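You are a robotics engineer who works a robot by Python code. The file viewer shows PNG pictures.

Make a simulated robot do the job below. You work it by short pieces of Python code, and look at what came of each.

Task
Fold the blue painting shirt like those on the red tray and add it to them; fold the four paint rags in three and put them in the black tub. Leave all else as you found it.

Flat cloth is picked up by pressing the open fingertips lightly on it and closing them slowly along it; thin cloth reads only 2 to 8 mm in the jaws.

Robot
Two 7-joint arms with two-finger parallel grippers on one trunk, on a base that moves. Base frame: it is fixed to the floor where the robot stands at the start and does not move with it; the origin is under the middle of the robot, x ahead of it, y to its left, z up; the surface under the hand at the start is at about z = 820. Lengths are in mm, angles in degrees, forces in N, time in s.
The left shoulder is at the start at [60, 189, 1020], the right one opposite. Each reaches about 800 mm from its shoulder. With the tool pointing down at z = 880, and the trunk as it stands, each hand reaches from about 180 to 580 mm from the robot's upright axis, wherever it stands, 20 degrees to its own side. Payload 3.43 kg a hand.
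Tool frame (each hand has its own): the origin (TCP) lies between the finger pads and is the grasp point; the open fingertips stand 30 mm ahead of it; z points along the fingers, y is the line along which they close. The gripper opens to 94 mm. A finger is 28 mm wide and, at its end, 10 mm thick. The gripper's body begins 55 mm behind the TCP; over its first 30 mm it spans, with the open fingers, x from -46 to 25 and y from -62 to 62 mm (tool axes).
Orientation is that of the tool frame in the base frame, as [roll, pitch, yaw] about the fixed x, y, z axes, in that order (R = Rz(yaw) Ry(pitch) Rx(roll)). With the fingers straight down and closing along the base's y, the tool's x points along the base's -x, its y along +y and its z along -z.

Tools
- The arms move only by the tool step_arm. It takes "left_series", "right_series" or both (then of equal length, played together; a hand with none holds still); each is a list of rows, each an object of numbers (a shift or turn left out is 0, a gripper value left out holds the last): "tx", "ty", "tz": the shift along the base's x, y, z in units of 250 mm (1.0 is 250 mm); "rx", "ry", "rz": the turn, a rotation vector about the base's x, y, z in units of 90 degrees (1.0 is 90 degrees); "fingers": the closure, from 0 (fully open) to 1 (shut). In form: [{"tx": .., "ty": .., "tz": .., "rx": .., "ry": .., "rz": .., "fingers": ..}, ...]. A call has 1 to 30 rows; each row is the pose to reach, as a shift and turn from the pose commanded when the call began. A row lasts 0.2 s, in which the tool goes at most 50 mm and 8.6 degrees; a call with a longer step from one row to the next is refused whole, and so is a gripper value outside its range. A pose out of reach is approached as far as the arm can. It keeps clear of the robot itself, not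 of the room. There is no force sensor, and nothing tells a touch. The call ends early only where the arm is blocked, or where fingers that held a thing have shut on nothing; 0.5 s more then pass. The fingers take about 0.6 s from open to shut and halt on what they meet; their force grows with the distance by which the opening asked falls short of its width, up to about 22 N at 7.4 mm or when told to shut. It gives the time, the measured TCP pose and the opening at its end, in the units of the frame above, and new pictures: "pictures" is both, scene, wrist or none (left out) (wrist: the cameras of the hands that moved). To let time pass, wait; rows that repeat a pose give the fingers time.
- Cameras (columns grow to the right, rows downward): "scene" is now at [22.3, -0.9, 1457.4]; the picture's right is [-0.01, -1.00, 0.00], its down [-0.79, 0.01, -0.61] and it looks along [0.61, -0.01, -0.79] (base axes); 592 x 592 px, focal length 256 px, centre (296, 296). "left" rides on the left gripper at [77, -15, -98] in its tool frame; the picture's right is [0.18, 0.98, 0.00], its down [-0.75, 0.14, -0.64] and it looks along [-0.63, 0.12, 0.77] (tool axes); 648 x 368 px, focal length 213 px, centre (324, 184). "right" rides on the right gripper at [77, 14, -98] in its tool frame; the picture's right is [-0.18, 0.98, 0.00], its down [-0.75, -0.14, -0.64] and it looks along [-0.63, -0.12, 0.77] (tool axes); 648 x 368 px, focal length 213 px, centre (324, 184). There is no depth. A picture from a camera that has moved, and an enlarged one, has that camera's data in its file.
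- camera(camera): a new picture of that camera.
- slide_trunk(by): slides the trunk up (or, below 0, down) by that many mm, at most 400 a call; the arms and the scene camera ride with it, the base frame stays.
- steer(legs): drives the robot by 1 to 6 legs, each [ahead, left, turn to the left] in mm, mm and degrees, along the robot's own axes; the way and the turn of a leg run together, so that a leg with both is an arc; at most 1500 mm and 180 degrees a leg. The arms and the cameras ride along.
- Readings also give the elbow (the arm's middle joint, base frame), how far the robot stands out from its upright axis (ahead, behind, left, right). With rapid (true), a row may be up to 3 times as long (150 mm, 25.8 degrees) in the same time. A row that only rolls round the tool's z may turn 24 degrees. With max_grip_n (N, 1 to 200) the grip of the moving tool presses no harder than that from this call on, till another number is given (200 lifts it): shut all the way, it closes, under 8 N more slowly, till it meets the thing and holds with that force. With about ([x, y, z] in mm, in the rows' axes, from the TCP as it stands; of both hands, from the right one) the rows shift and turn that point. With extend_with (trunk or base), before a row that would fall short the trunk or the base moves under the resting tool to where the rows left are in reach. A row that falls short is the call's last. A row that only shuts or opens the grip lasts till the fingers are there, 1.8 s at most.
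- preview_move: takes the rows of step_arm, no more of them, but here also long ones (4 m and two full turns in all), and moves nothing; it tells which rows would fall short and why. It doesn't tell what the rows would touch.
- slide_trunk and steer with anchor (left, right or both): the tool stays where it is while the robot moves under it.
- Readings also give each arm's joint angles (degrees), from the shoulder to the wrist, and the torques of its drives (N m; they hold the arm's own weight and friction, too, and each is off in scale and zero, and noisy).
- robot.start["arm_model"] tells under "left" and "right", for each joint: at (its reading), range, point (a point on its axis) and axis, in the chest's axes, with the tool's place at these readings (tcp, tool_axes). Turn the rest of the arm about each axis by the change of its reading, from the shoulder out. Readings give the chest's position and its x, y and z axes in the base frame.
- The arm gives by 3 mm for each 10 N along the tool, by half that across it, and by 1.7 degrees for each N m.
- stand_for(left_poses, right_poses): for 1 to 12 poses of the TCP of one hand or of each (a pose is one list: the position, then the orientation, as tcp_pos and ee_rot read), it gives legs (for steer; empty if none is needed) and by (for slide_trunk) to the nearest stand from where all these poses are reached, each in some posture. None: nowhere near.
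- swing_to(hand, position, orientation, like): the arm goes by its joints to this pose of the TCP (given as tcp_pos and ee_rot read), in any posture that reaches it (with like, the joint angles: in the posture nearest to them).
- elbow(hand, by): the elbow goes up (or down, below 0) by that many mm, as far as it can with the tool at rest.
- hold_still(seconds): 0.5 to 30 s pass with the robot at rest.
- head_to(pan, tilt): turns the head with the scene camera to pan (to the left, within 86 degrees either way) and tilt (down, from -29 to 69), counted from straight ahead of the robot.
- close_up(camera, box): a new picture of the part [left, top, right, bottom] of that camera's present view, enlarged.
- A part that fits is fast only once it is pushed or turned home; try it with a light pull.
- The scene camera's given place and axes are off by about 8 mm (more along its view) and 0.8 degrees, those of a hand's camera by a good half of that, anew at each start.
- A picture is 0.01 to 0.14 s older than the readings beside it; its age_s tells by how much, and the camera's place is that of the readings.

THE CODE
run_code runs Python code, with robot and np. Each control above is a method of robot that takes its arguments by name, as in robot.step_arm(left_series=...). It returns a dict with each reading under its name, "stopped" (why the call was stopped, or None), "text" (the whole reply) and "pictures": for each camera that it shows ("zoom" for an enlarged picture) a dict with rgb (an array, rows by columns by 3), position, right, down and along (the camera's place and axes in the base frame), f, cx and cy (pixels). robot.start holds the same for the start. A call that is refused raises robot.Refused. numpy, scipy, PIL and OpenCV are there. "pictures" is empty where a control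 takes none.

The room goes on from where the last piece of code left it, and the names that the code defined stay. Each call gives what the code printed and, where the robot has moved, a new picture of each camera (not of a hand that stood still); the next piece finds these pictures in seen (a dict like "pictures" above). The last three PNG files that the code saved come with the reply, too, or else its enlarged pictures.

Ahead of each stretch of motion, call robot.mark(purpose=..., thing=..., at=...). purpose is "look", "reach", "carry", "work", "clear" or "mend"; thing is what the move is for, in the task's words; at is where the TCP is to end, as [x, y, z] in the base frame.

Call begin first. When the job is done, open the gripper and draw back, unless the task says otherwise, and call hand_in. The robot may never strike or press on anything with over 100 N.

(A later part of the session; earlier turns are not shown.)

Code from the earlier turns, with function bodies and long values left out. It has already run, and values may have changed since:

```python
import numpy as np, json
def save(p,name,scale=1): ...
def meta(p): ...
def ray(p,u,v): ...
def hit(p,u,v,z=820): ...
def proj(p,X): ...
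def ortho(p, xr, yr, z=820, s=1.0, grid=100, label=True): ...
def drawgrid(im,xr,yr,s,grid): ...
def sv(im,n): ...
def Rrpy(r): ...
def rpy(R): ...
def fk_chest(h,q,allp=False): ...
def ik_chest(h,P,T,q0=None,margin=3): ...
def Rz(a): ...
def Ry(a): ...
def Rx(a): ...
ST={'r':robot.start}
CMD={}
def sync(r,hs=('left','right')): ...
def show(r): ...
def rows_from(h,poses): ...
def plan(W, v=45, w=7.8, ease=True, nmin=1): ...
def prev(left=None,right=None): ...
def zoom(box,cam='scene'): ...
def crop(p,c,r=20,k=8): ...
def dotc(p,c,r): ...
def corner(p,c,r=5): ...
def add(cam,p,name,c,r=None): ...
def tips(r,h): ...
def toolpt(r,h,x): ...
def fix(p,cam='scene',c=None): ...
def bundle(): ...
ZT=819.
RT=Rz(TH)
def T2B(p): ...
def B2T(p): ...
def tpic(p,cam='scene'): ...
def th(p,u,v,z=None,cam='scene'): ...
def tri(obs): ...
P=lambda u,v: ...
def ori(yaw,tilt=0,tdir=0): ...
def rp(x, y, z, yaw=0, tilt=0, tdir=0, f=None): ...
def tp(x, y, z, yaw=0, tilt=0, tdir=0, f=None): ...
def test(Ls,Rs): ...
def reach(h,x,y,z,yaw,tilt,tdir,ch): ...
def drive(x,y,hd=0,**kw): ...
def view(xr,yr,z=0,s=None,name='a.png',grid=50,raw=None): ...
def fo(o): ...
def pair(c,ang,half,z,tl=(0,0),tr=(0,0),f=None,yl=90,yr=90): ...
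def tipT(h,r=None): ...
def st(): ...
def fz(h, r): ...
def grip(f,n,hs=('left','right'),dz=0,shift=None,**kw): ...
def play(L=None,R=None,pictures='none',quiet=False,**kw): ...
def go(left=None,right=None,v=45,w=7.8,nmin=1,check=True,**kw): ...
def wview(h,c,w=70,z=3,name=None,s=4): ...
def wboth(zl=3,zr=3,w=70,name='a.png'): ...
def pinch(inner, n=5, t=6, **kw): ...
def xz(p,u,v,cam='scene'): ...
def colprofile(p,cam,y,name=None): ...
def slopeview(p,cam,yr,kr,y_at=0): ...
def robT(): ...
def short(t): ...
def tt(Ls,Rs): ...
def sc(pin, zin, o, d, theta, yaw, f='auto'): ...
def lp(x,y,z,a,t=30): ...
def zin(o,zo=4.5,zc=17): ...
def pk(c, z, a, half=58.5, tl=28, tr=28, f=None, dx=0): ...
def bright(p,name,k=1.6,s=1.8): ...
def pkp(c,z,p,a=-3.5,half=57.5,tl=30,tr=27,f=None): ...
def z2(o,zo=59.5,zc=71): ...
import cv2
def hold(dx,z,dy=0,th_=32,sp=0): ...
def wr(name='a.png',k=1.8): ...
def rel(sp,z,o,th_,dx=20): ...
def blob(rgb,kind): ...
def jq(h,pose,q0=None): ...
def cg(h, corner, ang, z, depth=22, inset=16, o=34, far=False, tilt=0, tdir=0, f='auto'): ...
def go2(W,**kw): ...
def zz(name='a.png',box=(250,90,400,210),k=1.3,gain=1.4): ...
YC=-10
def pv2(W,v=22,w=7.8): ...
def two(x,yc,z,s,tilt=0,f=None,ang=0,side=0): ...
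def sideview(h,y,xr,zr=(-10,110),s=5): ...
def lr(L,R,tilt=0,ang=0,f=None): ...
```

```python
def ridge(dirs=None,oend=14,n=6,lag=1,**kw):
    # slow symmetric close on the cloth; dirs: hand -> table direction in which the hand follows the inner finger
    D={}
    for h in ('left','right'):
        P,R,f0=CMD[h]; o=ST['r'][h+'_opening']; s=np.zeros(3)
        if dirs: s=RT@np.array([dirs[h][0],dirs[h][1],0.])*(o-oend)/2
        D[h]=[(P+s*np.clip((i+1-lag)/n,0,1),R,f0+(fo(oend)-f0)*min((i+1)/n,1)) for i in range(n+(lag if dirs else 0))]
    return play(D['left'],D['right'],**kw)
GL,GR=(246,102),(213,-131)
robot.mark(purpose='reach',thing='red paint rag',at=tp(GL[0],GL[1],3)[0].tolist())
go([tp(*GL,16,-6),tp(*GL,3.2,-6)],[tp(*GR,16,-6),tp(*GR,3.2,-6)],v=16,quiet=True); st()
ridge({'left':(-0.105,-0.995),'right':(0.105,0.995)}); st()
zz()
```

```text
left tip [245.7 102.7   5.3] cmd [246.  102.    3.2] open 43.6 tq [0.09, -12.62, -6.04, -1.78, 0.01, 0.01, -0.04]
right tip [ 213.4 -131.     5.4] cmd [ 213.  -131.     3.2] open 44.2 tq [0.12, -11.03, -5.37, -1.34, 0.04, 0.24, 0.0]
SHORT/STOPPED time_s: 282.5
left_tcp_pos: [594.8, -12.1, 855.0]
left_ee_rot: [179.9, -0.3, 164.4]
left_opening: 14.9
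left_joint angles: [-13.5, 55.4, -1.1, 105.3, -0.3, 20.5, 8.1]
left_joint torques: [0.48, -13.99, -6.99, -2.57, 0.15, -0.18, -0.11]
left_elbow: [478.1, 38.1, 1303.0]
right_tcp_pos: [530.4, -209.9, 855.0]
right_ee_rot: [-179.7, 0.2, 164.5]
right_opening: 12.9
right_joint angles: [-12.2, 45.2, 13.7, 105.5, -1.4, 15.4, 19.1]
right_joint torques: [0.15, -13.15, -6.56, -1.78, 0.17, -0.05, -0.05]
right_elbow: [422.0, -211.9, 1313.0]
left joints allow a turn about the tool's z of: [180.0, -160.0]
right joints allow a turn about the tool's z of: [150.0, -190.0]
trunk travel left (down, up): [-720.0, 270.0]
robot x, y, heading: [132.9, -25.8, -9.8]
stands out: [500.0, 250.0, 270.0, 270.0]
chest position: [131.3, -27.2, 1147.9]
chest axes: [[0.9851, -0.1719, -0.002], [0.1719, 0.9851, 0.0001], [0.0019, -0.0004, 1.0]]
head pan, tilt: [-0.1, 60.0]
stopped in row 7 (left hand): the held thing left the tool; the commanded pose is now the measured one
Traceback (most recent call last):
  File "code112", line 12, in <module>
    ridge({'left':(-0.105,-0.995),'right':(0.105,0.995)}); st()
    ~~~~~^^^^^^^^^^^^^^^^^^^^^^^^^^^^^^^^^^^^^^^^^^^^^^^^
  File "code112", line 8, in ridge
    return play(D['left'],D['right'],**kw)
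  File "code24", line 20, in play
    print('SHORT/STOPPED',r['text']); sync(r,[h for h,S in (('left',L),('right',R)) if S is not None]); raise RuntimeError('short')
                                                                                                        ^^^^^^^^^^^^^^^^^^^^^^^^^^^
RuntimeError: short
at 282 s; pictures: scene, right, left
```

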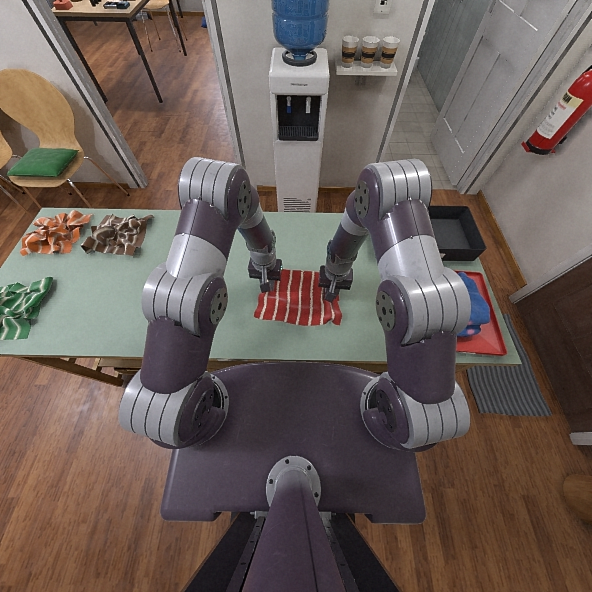

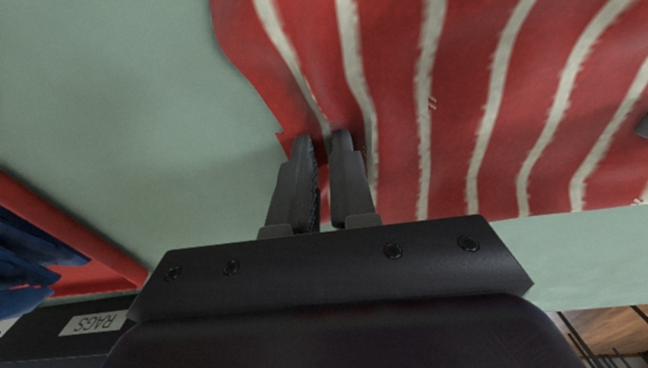

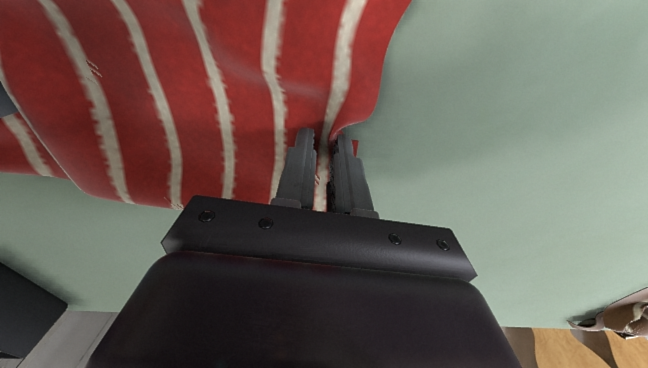

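```python
zz(box=(255,85,395,215),k=1.25,gain=1.5); st()
Z=view((60,380),(YC-200,YC+200),4,name=None,raw='b.png')
```

```text
left tip [244.3  88.4   6. ] cmd [244.3  88.4   6. ] open 14.9 tq [0.48, -13.99, -6.99, -2.57, 0.15, -0.18, -0.11]
right tip [ 214.4 -117.6    6. ] cmd [ 214.4 -117.6    6. ] open 12.9 tq [0.15, -13.15, -6.56, -1.78, 0.17, -0.05, -0.05]
at 282 s; pictures: a.png, b.png
```

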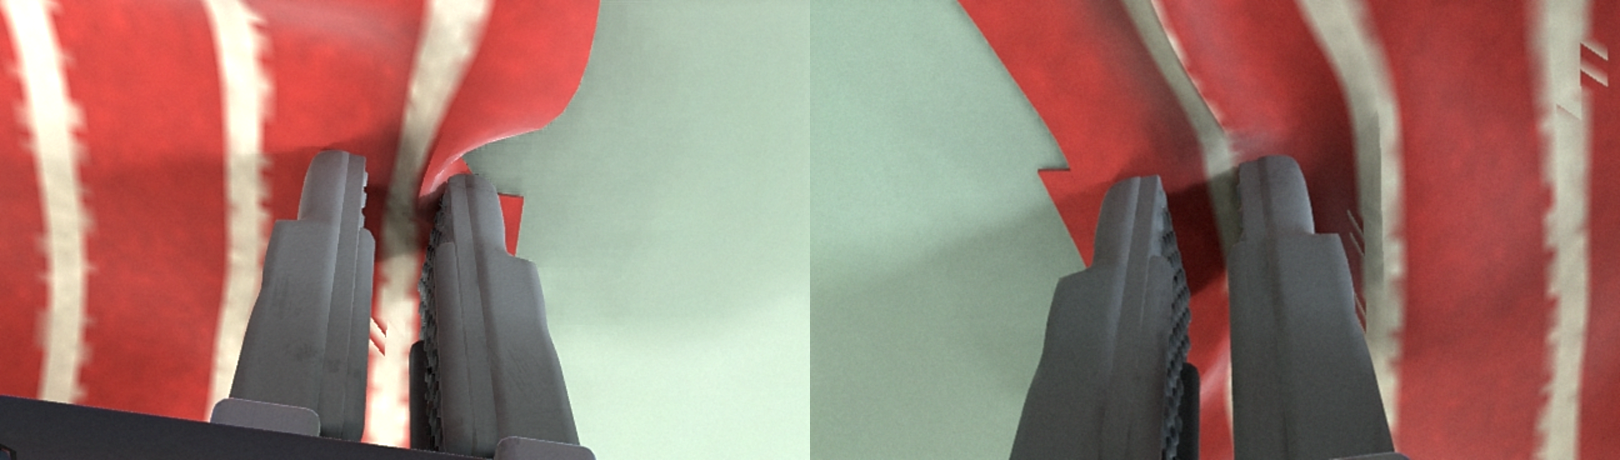

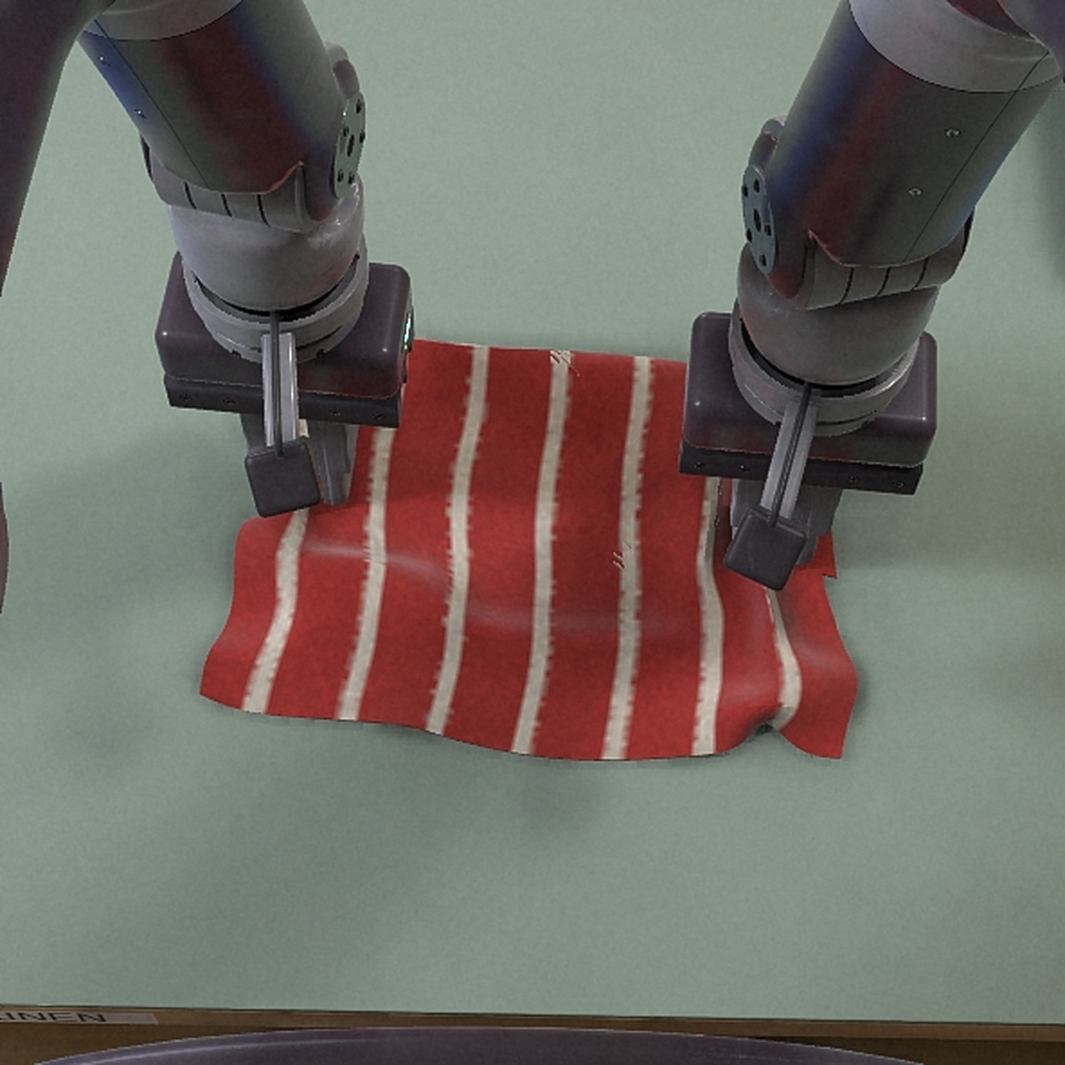

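```python
robot.mark(purpose='mend',thing='red paint rag',at=tp(GL[0],GL[1],5)[0].tolist())
CMD['left'][2]=CMD['right'][2]=fo(14)
go([tp(244.3,89,4,-6,f=fo(15)),tp(*GL,4,-6,f=fo(44))],[tp(214.4,-118,4,-6,f=fo(15)),tp(*GR,4,-6,f=fo(44))],v=4,quiet=True)
FL,FR=(322,128),(289,-168); FA=-6.4
robot.mark(purpose='reach',thing='red paint rag',at=cg('left',FL,FA,3,24,22,36,True)[0].tolist())
go([tp(250,102,28,-14),tp(285,104,42,-55),cg('left',FL,FA,26,24,22,36,True)],[tp(217,-131,28,2),tp(252,-138,42,43),cg('right',FR,FA,26,24,22,36,True)],v=30,w=8.2); st()
wboth(8,8,w=70,name='a.png')
Z=view((60,380),(YC-200,YC+200),4,name='b.png')
```

```text
t 287.5 stop None | base [132.9, -25.8, -9.8] chest z 1148.0
  left [666.0, -5.8, 873.9] [-180.0, 0.3, 73.7] open 34.6 q [-9.2, 60.2, -3.7, 89.5, 0.5, 33.8, -87.6]
  right [596.4, -249.2, 874.6] [-180.0, 0.0, -106.0] open 36.3 q [-6.6, 50.5, 8.9, 91.5, 0.0, 29.0, -77.3]
left tip [313.5 106.4  24.9] cmd [313.6 106.8  26. ] open 34.6 tq [0.38, -16.43, -8.75, -3.49, 0.03, -0.09, -0.04]
right tip [ 286.  -145.1   25.6] cmd [ 285.5 -145.5   26. ] open 36.3 tq [0.47, -14.62, -8.08, -3.37, 0.07, 0.1, -0.02]
at 288 s; pictures: scene, right, left, a.png, b.png
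```

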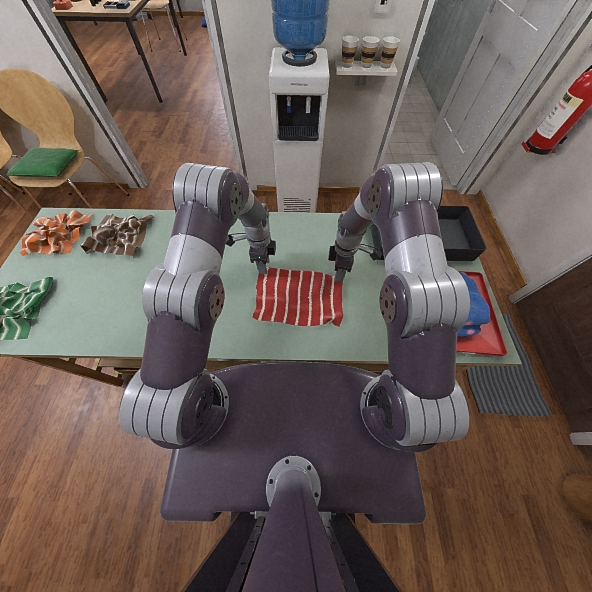

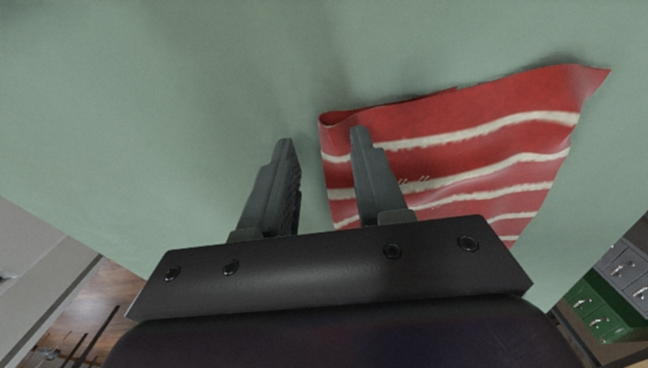

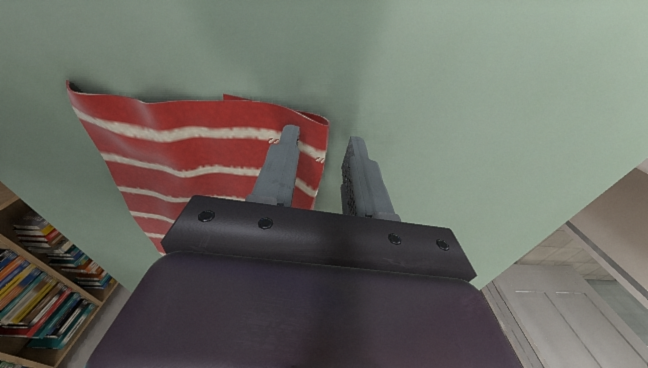

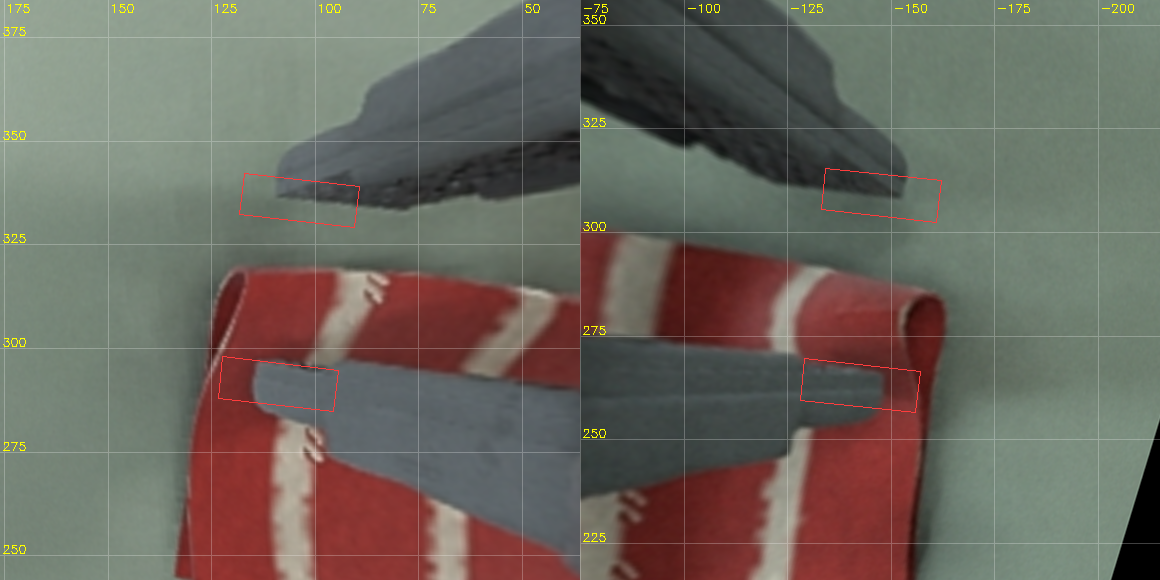

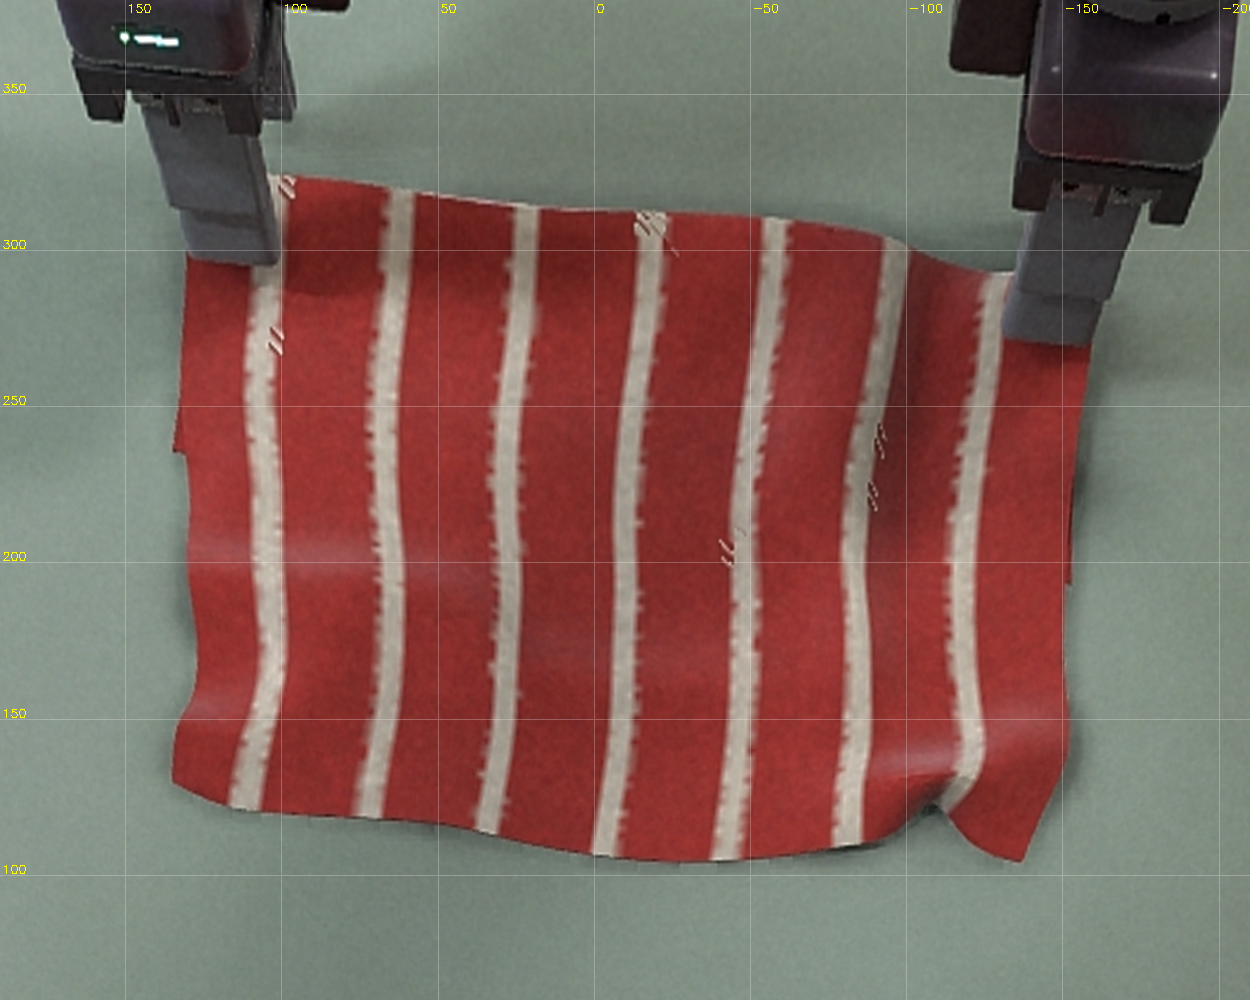

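```python
FL,FR=(319.5,124),(285.5,-161); FA=-6.4
go([cg('left',FL,FA,3,26,19,36,True)],[cg('right',FR,FA,3,26,19,36,True)],v=12,quiet=True); st()
ridge(None,oend=14,n=4,quiet=True); st()
zz()
```

```text
left tip [310.7 106.1   5.7] cmd [309.4 106.    3. ] open 34.6 tq [-0.27, -12.45, -5.83, -1.81, 0.17, 0.04, 0.0]
right tip [ 280.5 -141.2    5.5] cmd [ 279.7 -141.2    3. ] open 36.0 tq [-1.18, -11.2, -5.34, -1.35, 0.3, 0.17, 0.05]
left tip [308.5 106.1   5.5] cmd [309.4 106.    3. ] open 14.9 tq [0.31, -14.0, -7.52, -3.39, -0.01, -0.66, -0.04]
right tip [ 278.8 -140.7    5.6] cmd [ 279.7 -141.2    3. ] open 14.2 tq [0.34, -13.06, -6.8, -2.89, 0.04, -0.71, -0.08]
at 290 s; pictures: scene, right, left, a.png
```

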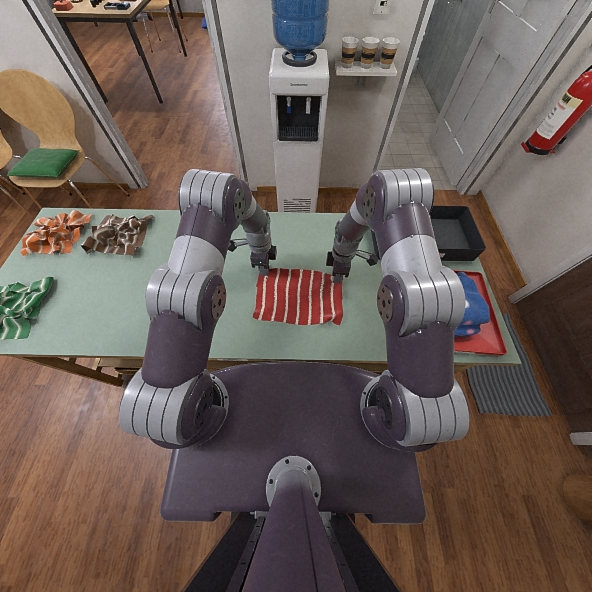

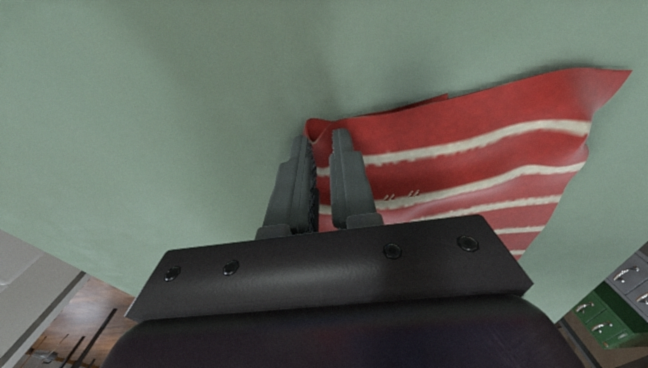

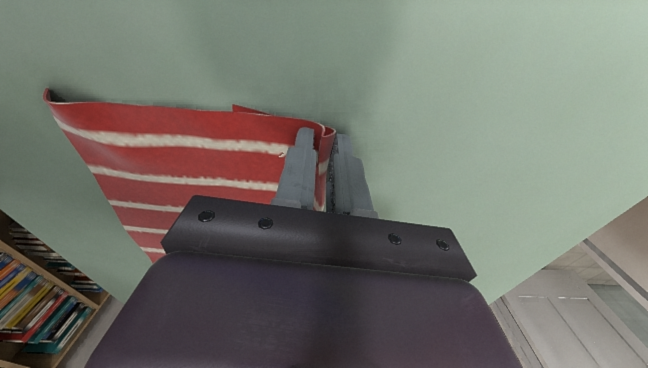

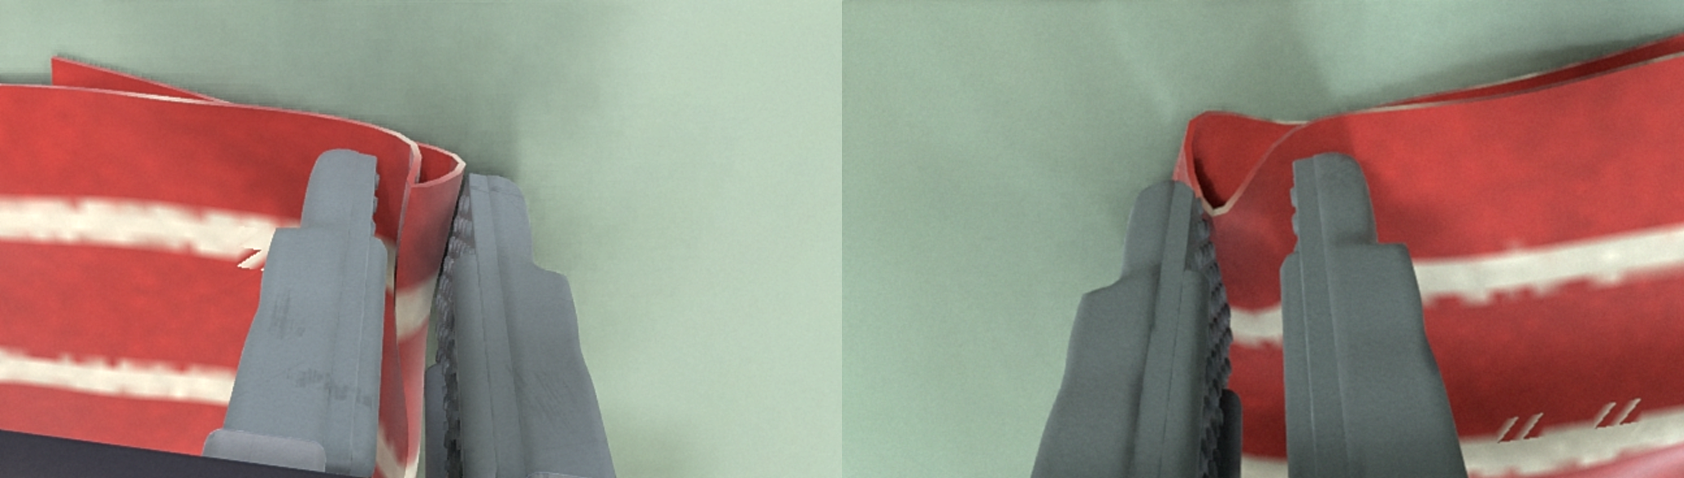

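```python
def shut(dz=2.0):
    D={h:[(CMD[h][0]+[0,0,dz*0.5],CMD[h][1],fo(5)),(CMD[h][0]+[0,0,dz],CMD[h][1],1.0),(CMD[h][0]+[0,0,dz+1],CMD[h][1],1.0)] for h in ('left','right')}
    return play(D['left'],D['right'],quiet=True)
shut(); st()
robot.mark(purpose='carry',thing='red paint rag',at=T2B([480,-18,ZT+290]).tolist())
if min(ST['r']['left_opening'],ST['r']['right_opening'])>1:
    go2([two(285,-17,70,251,5,ang=-5),two(290,-15,190,253,18,ang=-2),two(370,-12,275,253,30),two(470,-10,292,253,36)],v=38); st()
    p=zoom((216,150,376,310)); save(p,'a.png',1.8)
    wr('b.png')
```

```text
left tip [310.8 106.1   5.5] cmd [309.4 106.    6. ] open 6.3 tq [0.39, -15.52, -7.51, -2.65, 0.05, -0.25, -0.07]
right tip [ 280.3 -140.6    6.1] cmd [ 279.7 -141.2    6. ] open 2.6 tq [0.28, -14.12, -6.46, -1.95, 0.1, 0.06, -0.04]
t 294.1 stop None | base [132.9, -25.8, -9.8] chest z 1147.9
  left [804.7, -19.6, 1135.2] [143.9, 0.1, 80.3] open 2.6 q [-7.8, 42.7, -9.8, 80.7, -9.0, 30.7, -75.7]
  right [762.2, -268.2, 1135.3] [-144.1, 0.1, -99.5] open 2.6 q [-7.0, 38.7, -1.4, 75.9, -7.3, 31.2, -78.4]
left tip [470.3 116.3 292. ] cmd [470.  116.5 292. ] open 2.6 tq [0.51, -16.33, -9.53, -5.55, -0.17, -0.83, -0.04]
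right tip [ 470.2 -135.7  292. ] cmd [ 470.  -136.5  292. ] open 2.6 tq [0.04, -15.77, -9.07, -5.53, -0.12, -0.7, -0.01]
at 296 s; pictures: scene, right, left, a.png, b.png
```

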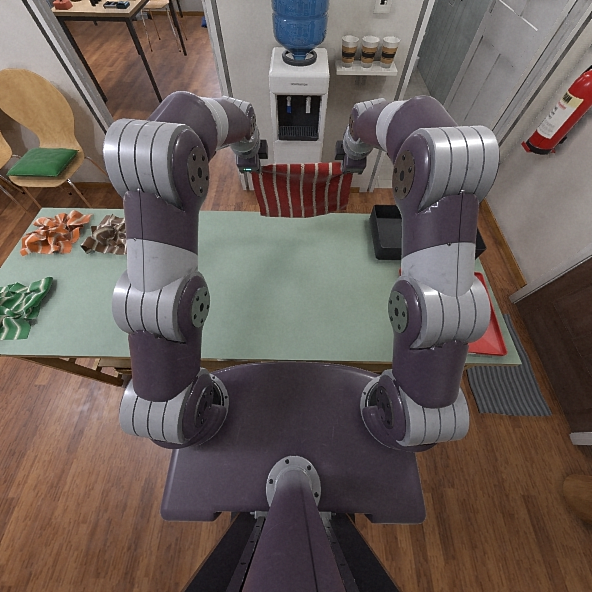

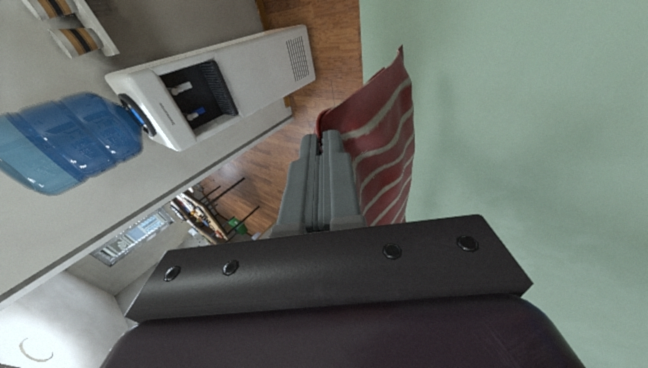

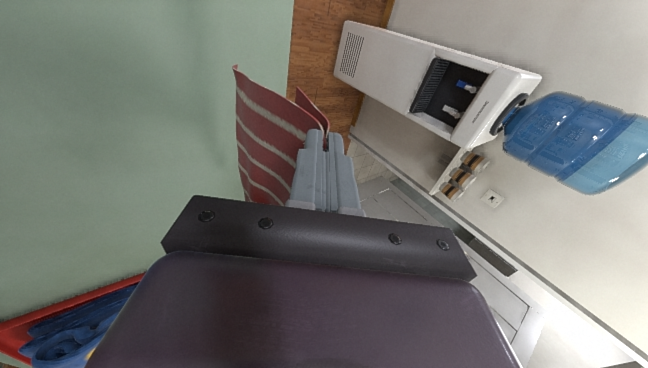

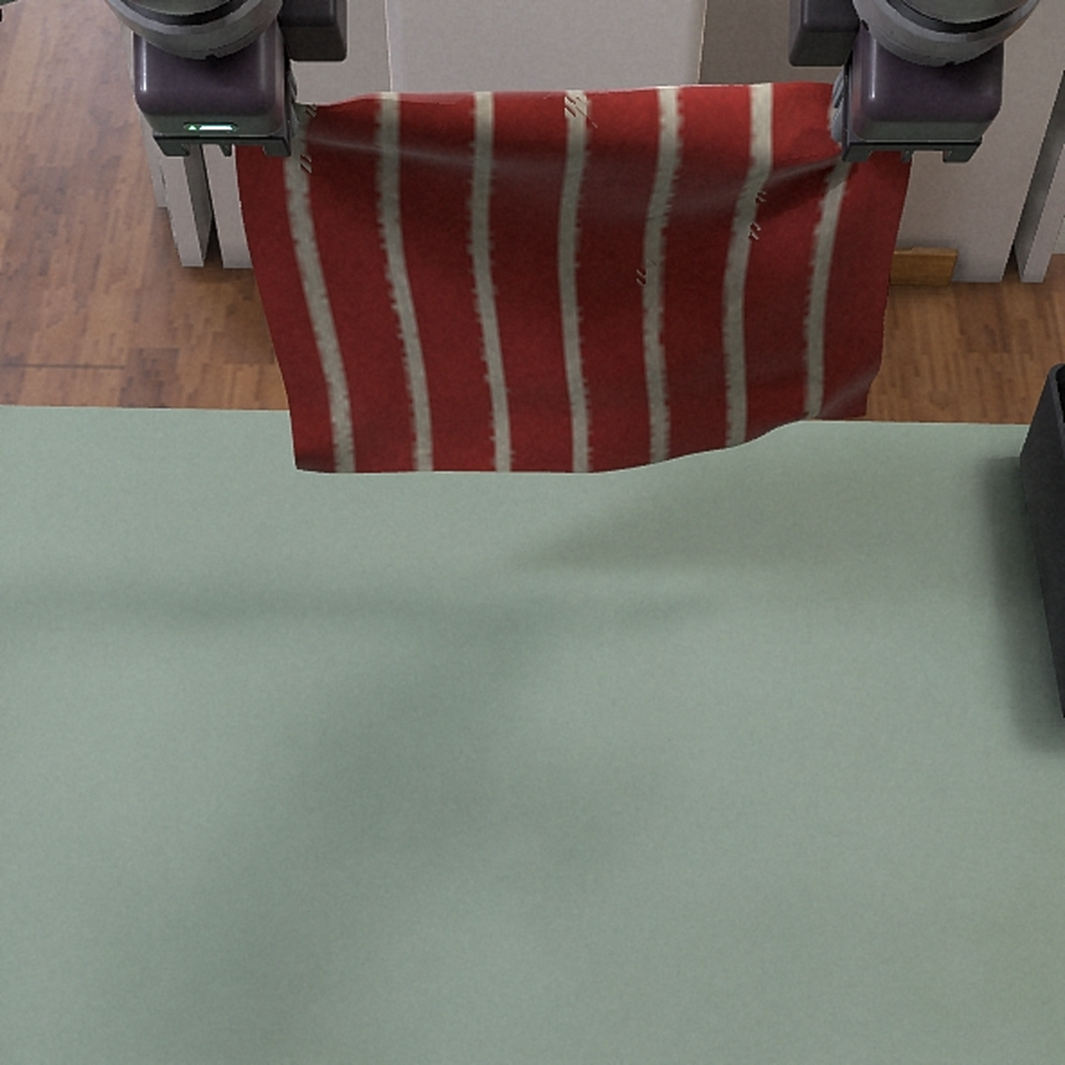

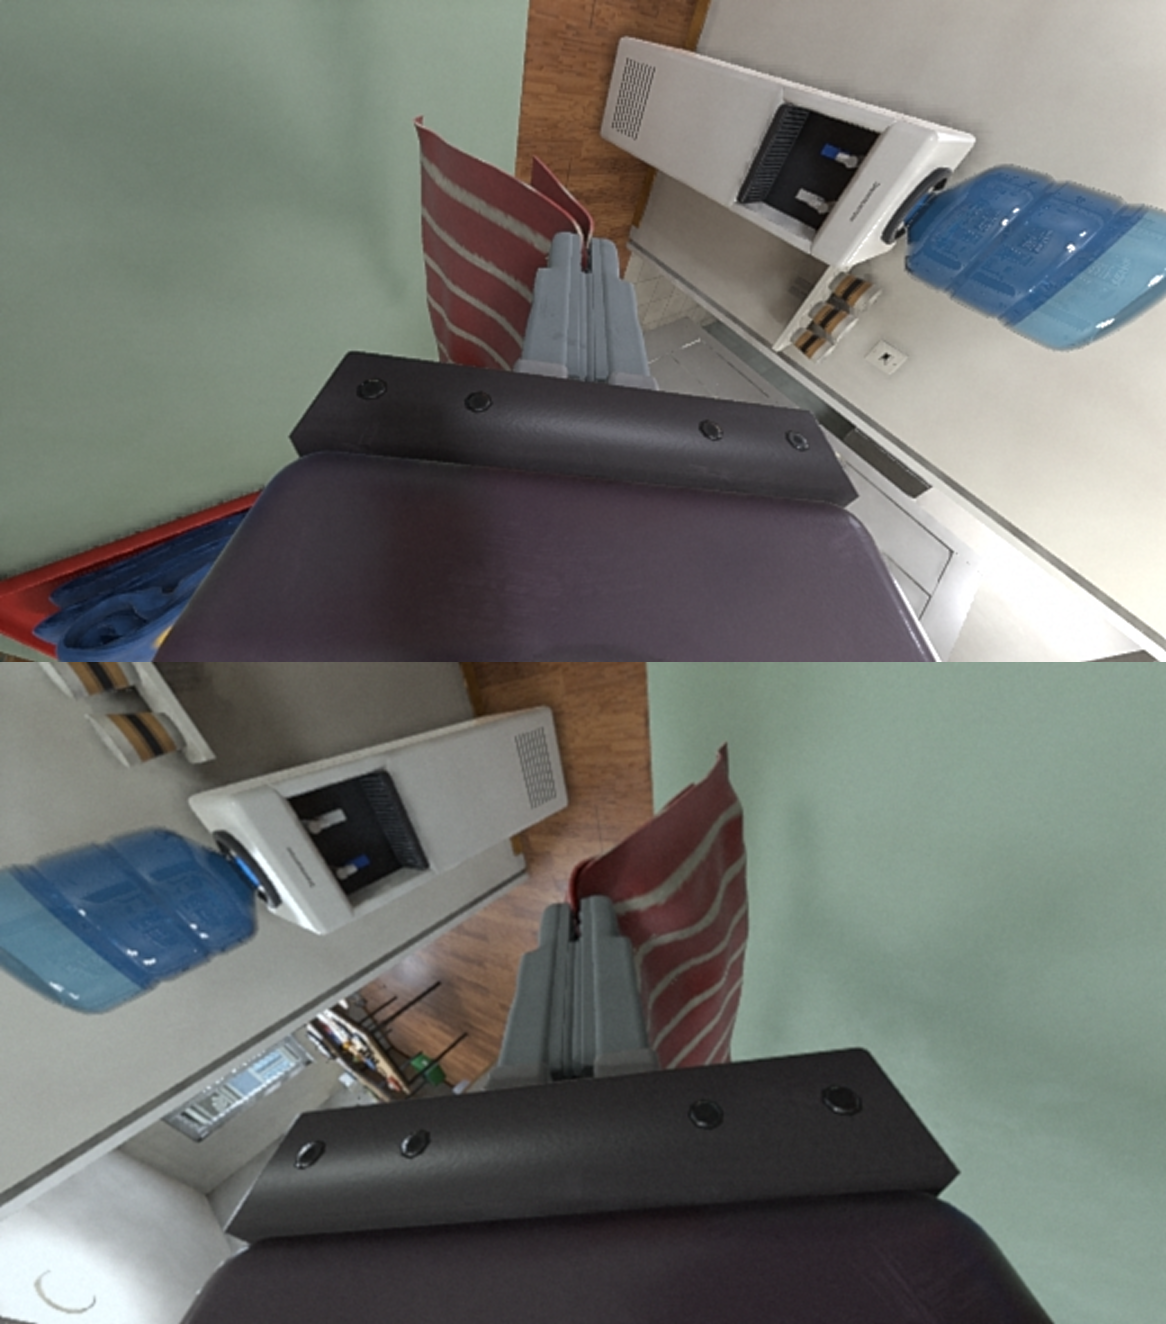

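```python
robot.mark(purpose='carry',thing='red paint rag',at=T2B([470,-465,ZT+290]).tolist())
r=drive(-217,-455); st()
p=zoom((216,150,376,310)); save(p,'a.png',1.8)
pl=robot.camera(camera='left')['pictures']['left']; pr=robot.camera(camera='right')['pictures']['right']
sv(np.vstack([cv2.resize(q['rgb'],None,fx=1.8,fy=1.8,interpolation=cv2.INTER_CUBIC) for q in (pl,pr)]),'b.png')
```

```text
t 299.6 stop None | base [47.3, -472.9, -9.3] chest z 1148.0
  left [722.2, -462.3, 1134.3] [144.0, 0.2, 80.8] open 2.6 q [-7.8, 42.9, -9.8, 80.5, -9.0, 30.8, -75.7]
  right [681.0, -711.2, 1134.1] [-144.0, 0.1, -99.0] open 2.6 q [-6.9, 38.7, -1.3, 76.0, -7.3, 30.9, -78.3]
table pose [-2.157e+02 -4.604e+02  3.000e-01]
left tip [ 463.6 -333.8  291. ] cmd [ 463.6 -333.8  291. ] open 2.6 tq [0.54, -15.62, -9.92, -5.98, -0.02, -0.77, -0.12]
right tip [ 464.9 -585.9  290.8] cmd [ 464.9 -585.9  290.8] open 2.6 tq [0.28, -15.07, -9.64, -5.89, -0.09, -0.6, -0.03]
at 300 s; pictures: scene, right, left, a.png, b.png
```

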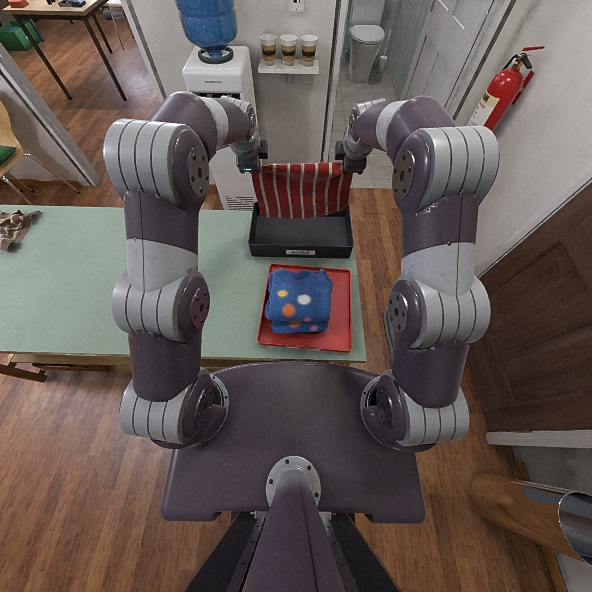

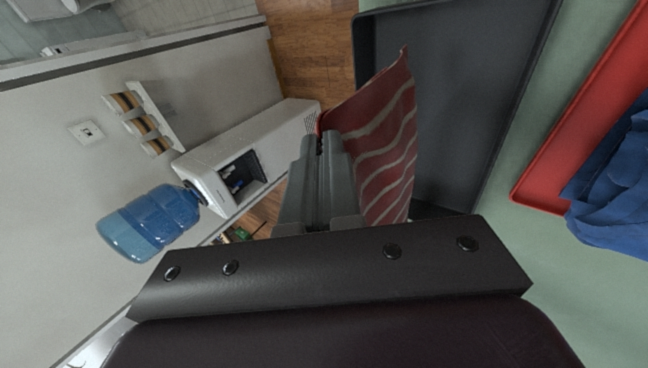

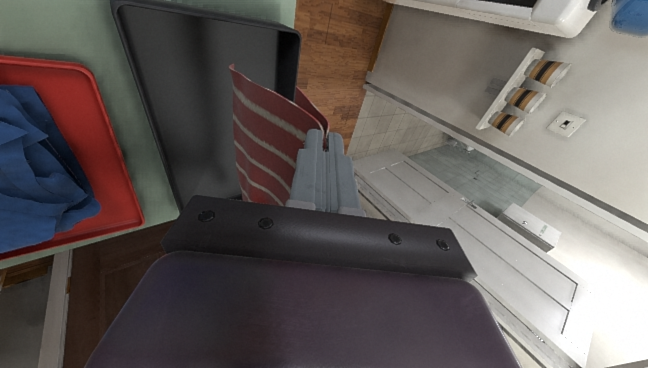

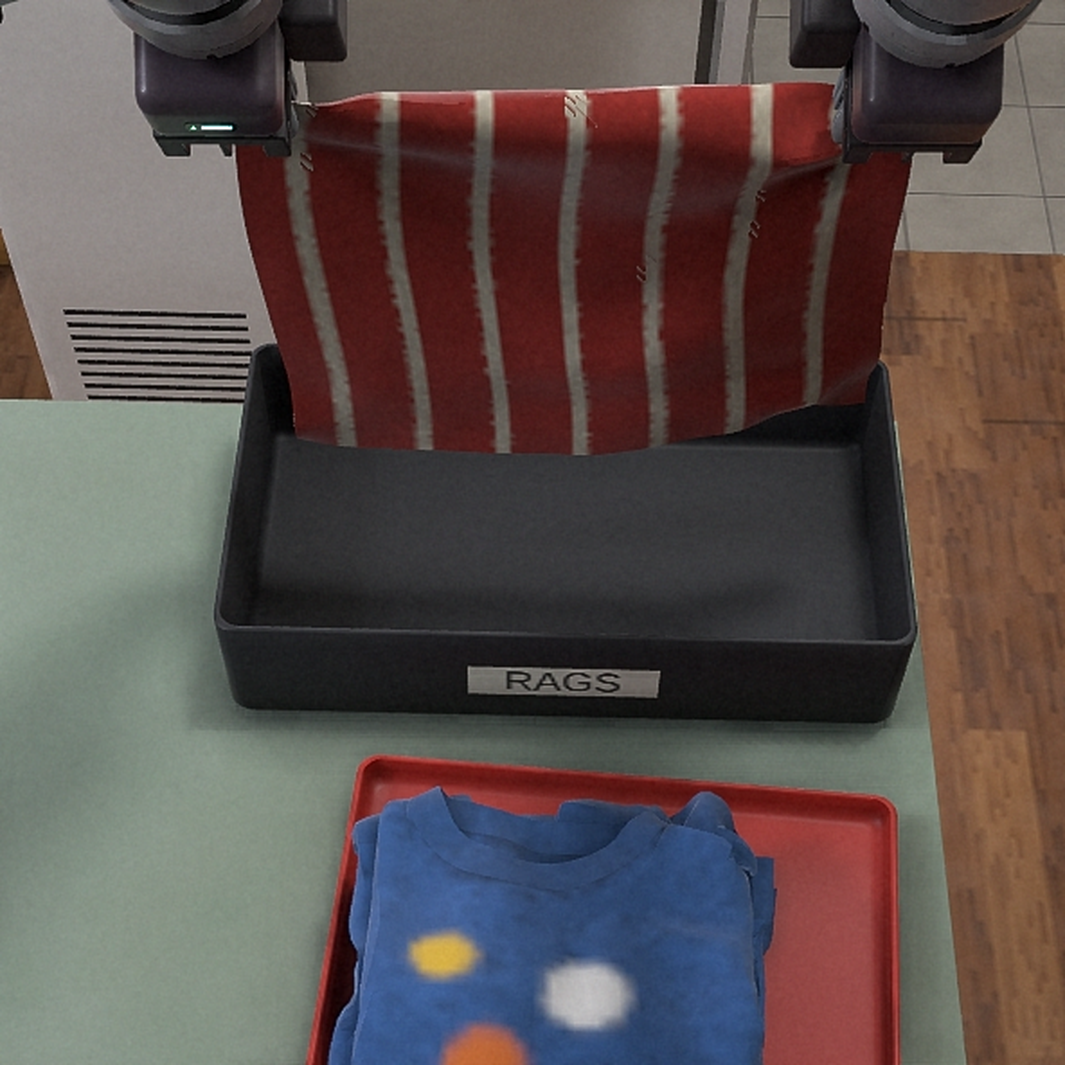

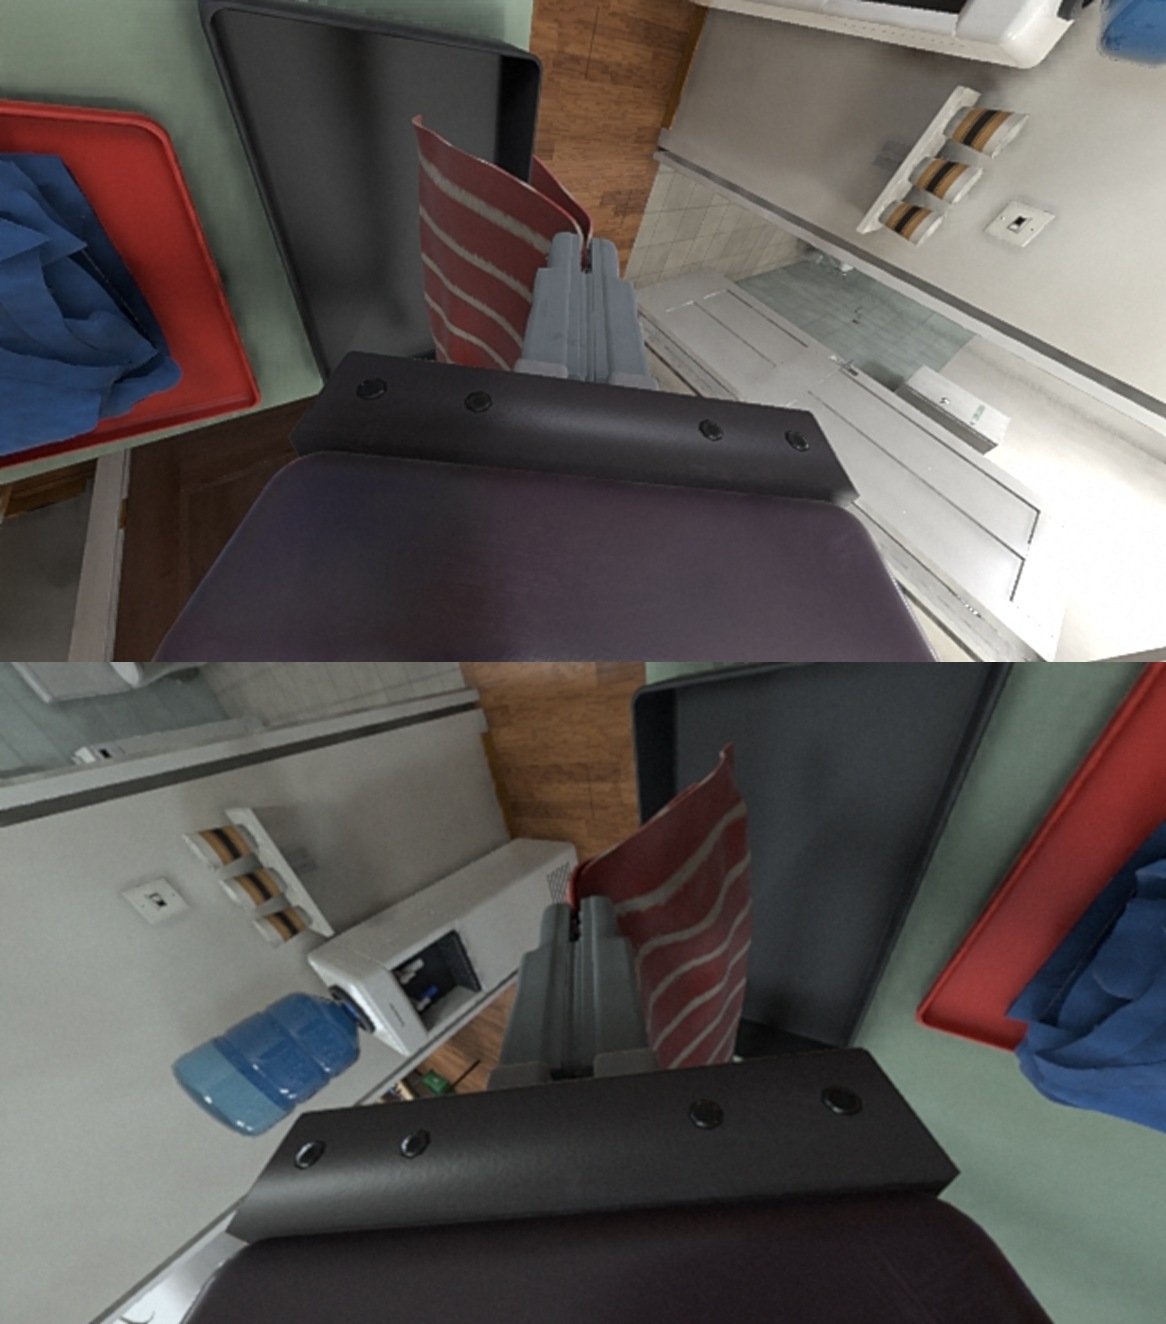

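```python
qL=tpic(pl,'left'); qR=tpic(pr,'right'); qZ=tpic(p); k=1/1.8
A,e=tri([(qL,np.array((414,119))*k),(qZ,np.array((296,437))*k)]); print((A-[0,0,ZT]).round(1),e)
B,e=tri([(qR,np.array((725,742-662))*k),(qZ,np.array((864,403))*k)]); print((B-[0,0,ZT]).round(1),e)
print(np.linalg.norm(A-B))
print('rim',[hit(qZ,u*k,v*k,ZT+68)[:2].round(0) for u,v in ((251,345),(889,362),(918,642),(213,628))])
print('rim L',[hit(qL,u*k,v*k,ZT+68)[:2].round(0) for u,v in ((198,-3),(543,52),(330,395))])
print('rim R',[hit(qR,u*k,v*k,ZT+68)[:2].round(0) for u,v in ((632,688-662),(862,1048-662))])
YT=-463
for W in ([two(520,YT,225,252,36),two(490,YT,185,252,32),two(415,YT,108,252,20),two(425,YT,85,252,20),two(500,YT,18,252,25),two(530,YT,22,252,28)],):
    print(pv2(W,30)); 
    for w in W: print(jq('left',w[0],[-8,42,0,80,0,30,-80]))
```

```text
[ 457.1 -327.4  111. ] [array([-1.9, -2.7]), array([ 2.6, -2. ])]
[ 476.8 -613.5  122.5] [array([ 1.1, -1.8]), array([-1.5, -1.2])]
287.04222533110027
rim [array([ 570., -284.]), array([ 568., -645.]), array([ 366., -644.]), array([ 364., -286.])]
rim L [array([ 370., -290.]), array([ 576., -287.]), array([ 370., -603.])]
rim R [array([ 569., -641.]), array([ 355., -349.])]
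(15, 'every row is in reach')
(np.float64(0.0), array([ -7.,  57.,  -5.,  60.,  -8.,  32., -78.]))
(np.float64(0.0), array([ -7.,  54.,  -1.,  68.,  -8.,  28., -77.]))
(np.float64(0.0), array([ -8.,  52.,   4.,  78.,  -6.,  27., -78.]))
(np.float64(0.0), array([ -8.,  56.,   3.,  74.,  -6.,  27., -78.]))
(np.float64(0.0), array([ -7.,  81.,  -4.,  47.,  -6.,  31., -79.]))
(np.float64(0.0), array([ -7.,  92.,  -9.,  32.,  -5.,  38., -80.]))
at 300 s; pictures: scene
```

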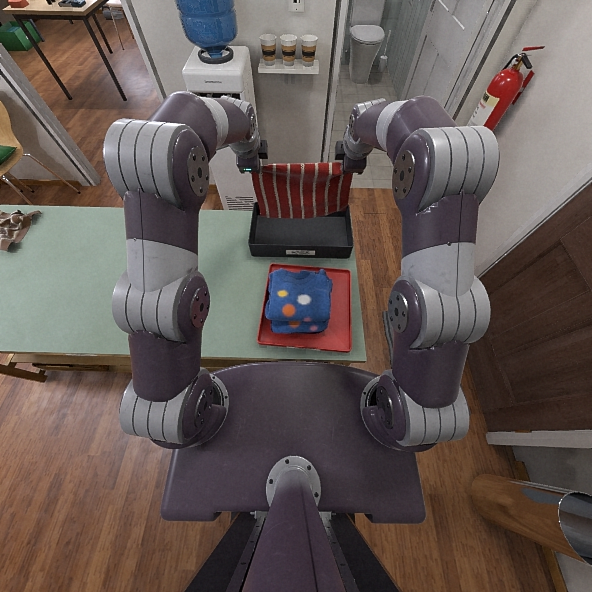

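```python
YT=-458
robot.mark(purpose='carry',thing='red paint rag',at=T2B([416,YT,ZT+96]).tolist())
go2([two(505,YT,262,252,36),two(527,YT,212,252,35)],v=22,quiet=True)
go2([lr((508,YT+126,187),(508,YT-126,180),33),lr((416,YT+126,99),(416,YT-126,92),20)],v=24); st()
def tubview(z=5,name='a.png',s=2.6):
    A=[]
    for h in ('left','right'):
        q=tpic(robot.camera(camera=h)['pictures'][h],h); yr=(-470,-270) if h=='left' else (-660,-460)
        A.append(np.clip(ortho(q,(350,590),yr,z=ZT+z,s=s*1.3,grid=25)*1.25,0,255).astype(np.uint8))
    m=min(a.shape[0] for a in A); sv(np.hstack([a[:m] for a in A]),name)
tubview()
Z=view((350,590),(-660,-270),5,name='b.png',grid=25)
```

```text
t 304.7 stop None | base [47.3, -472.9, -9.3] chest z 1147.9
  left [682.5, -454.2, 945.8] [159.9, 0.0, 80.1] open 2.6 q [-7.3, 54.3, 0.0, 80.4, -5.6, 25.3, -78.4]
  right [640.5, -702.3, 939.2] [-159.7, -0.1, -99.9] open 2.6 q [-7.3, 51.2, 8.0, 75.7, -6.7, 25.1, -76.7]
left tip [ 415.7 -332.6   98.6] cmd [ 416. -332.   99.] open 2.6 tq [0.44, -16.74, -10.07, -4.86, 0.04, -0.38, -0.11]
right tip [ 416.3 -584.3   92.1] cmd [ 416. -584.   92.] open 2.6 tq [0.05, -16.07, -9.6, -4.81, 0.08, -0.27, -0.1]
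at 305 s; pictures: scene, right, left, a.png, b.png
```

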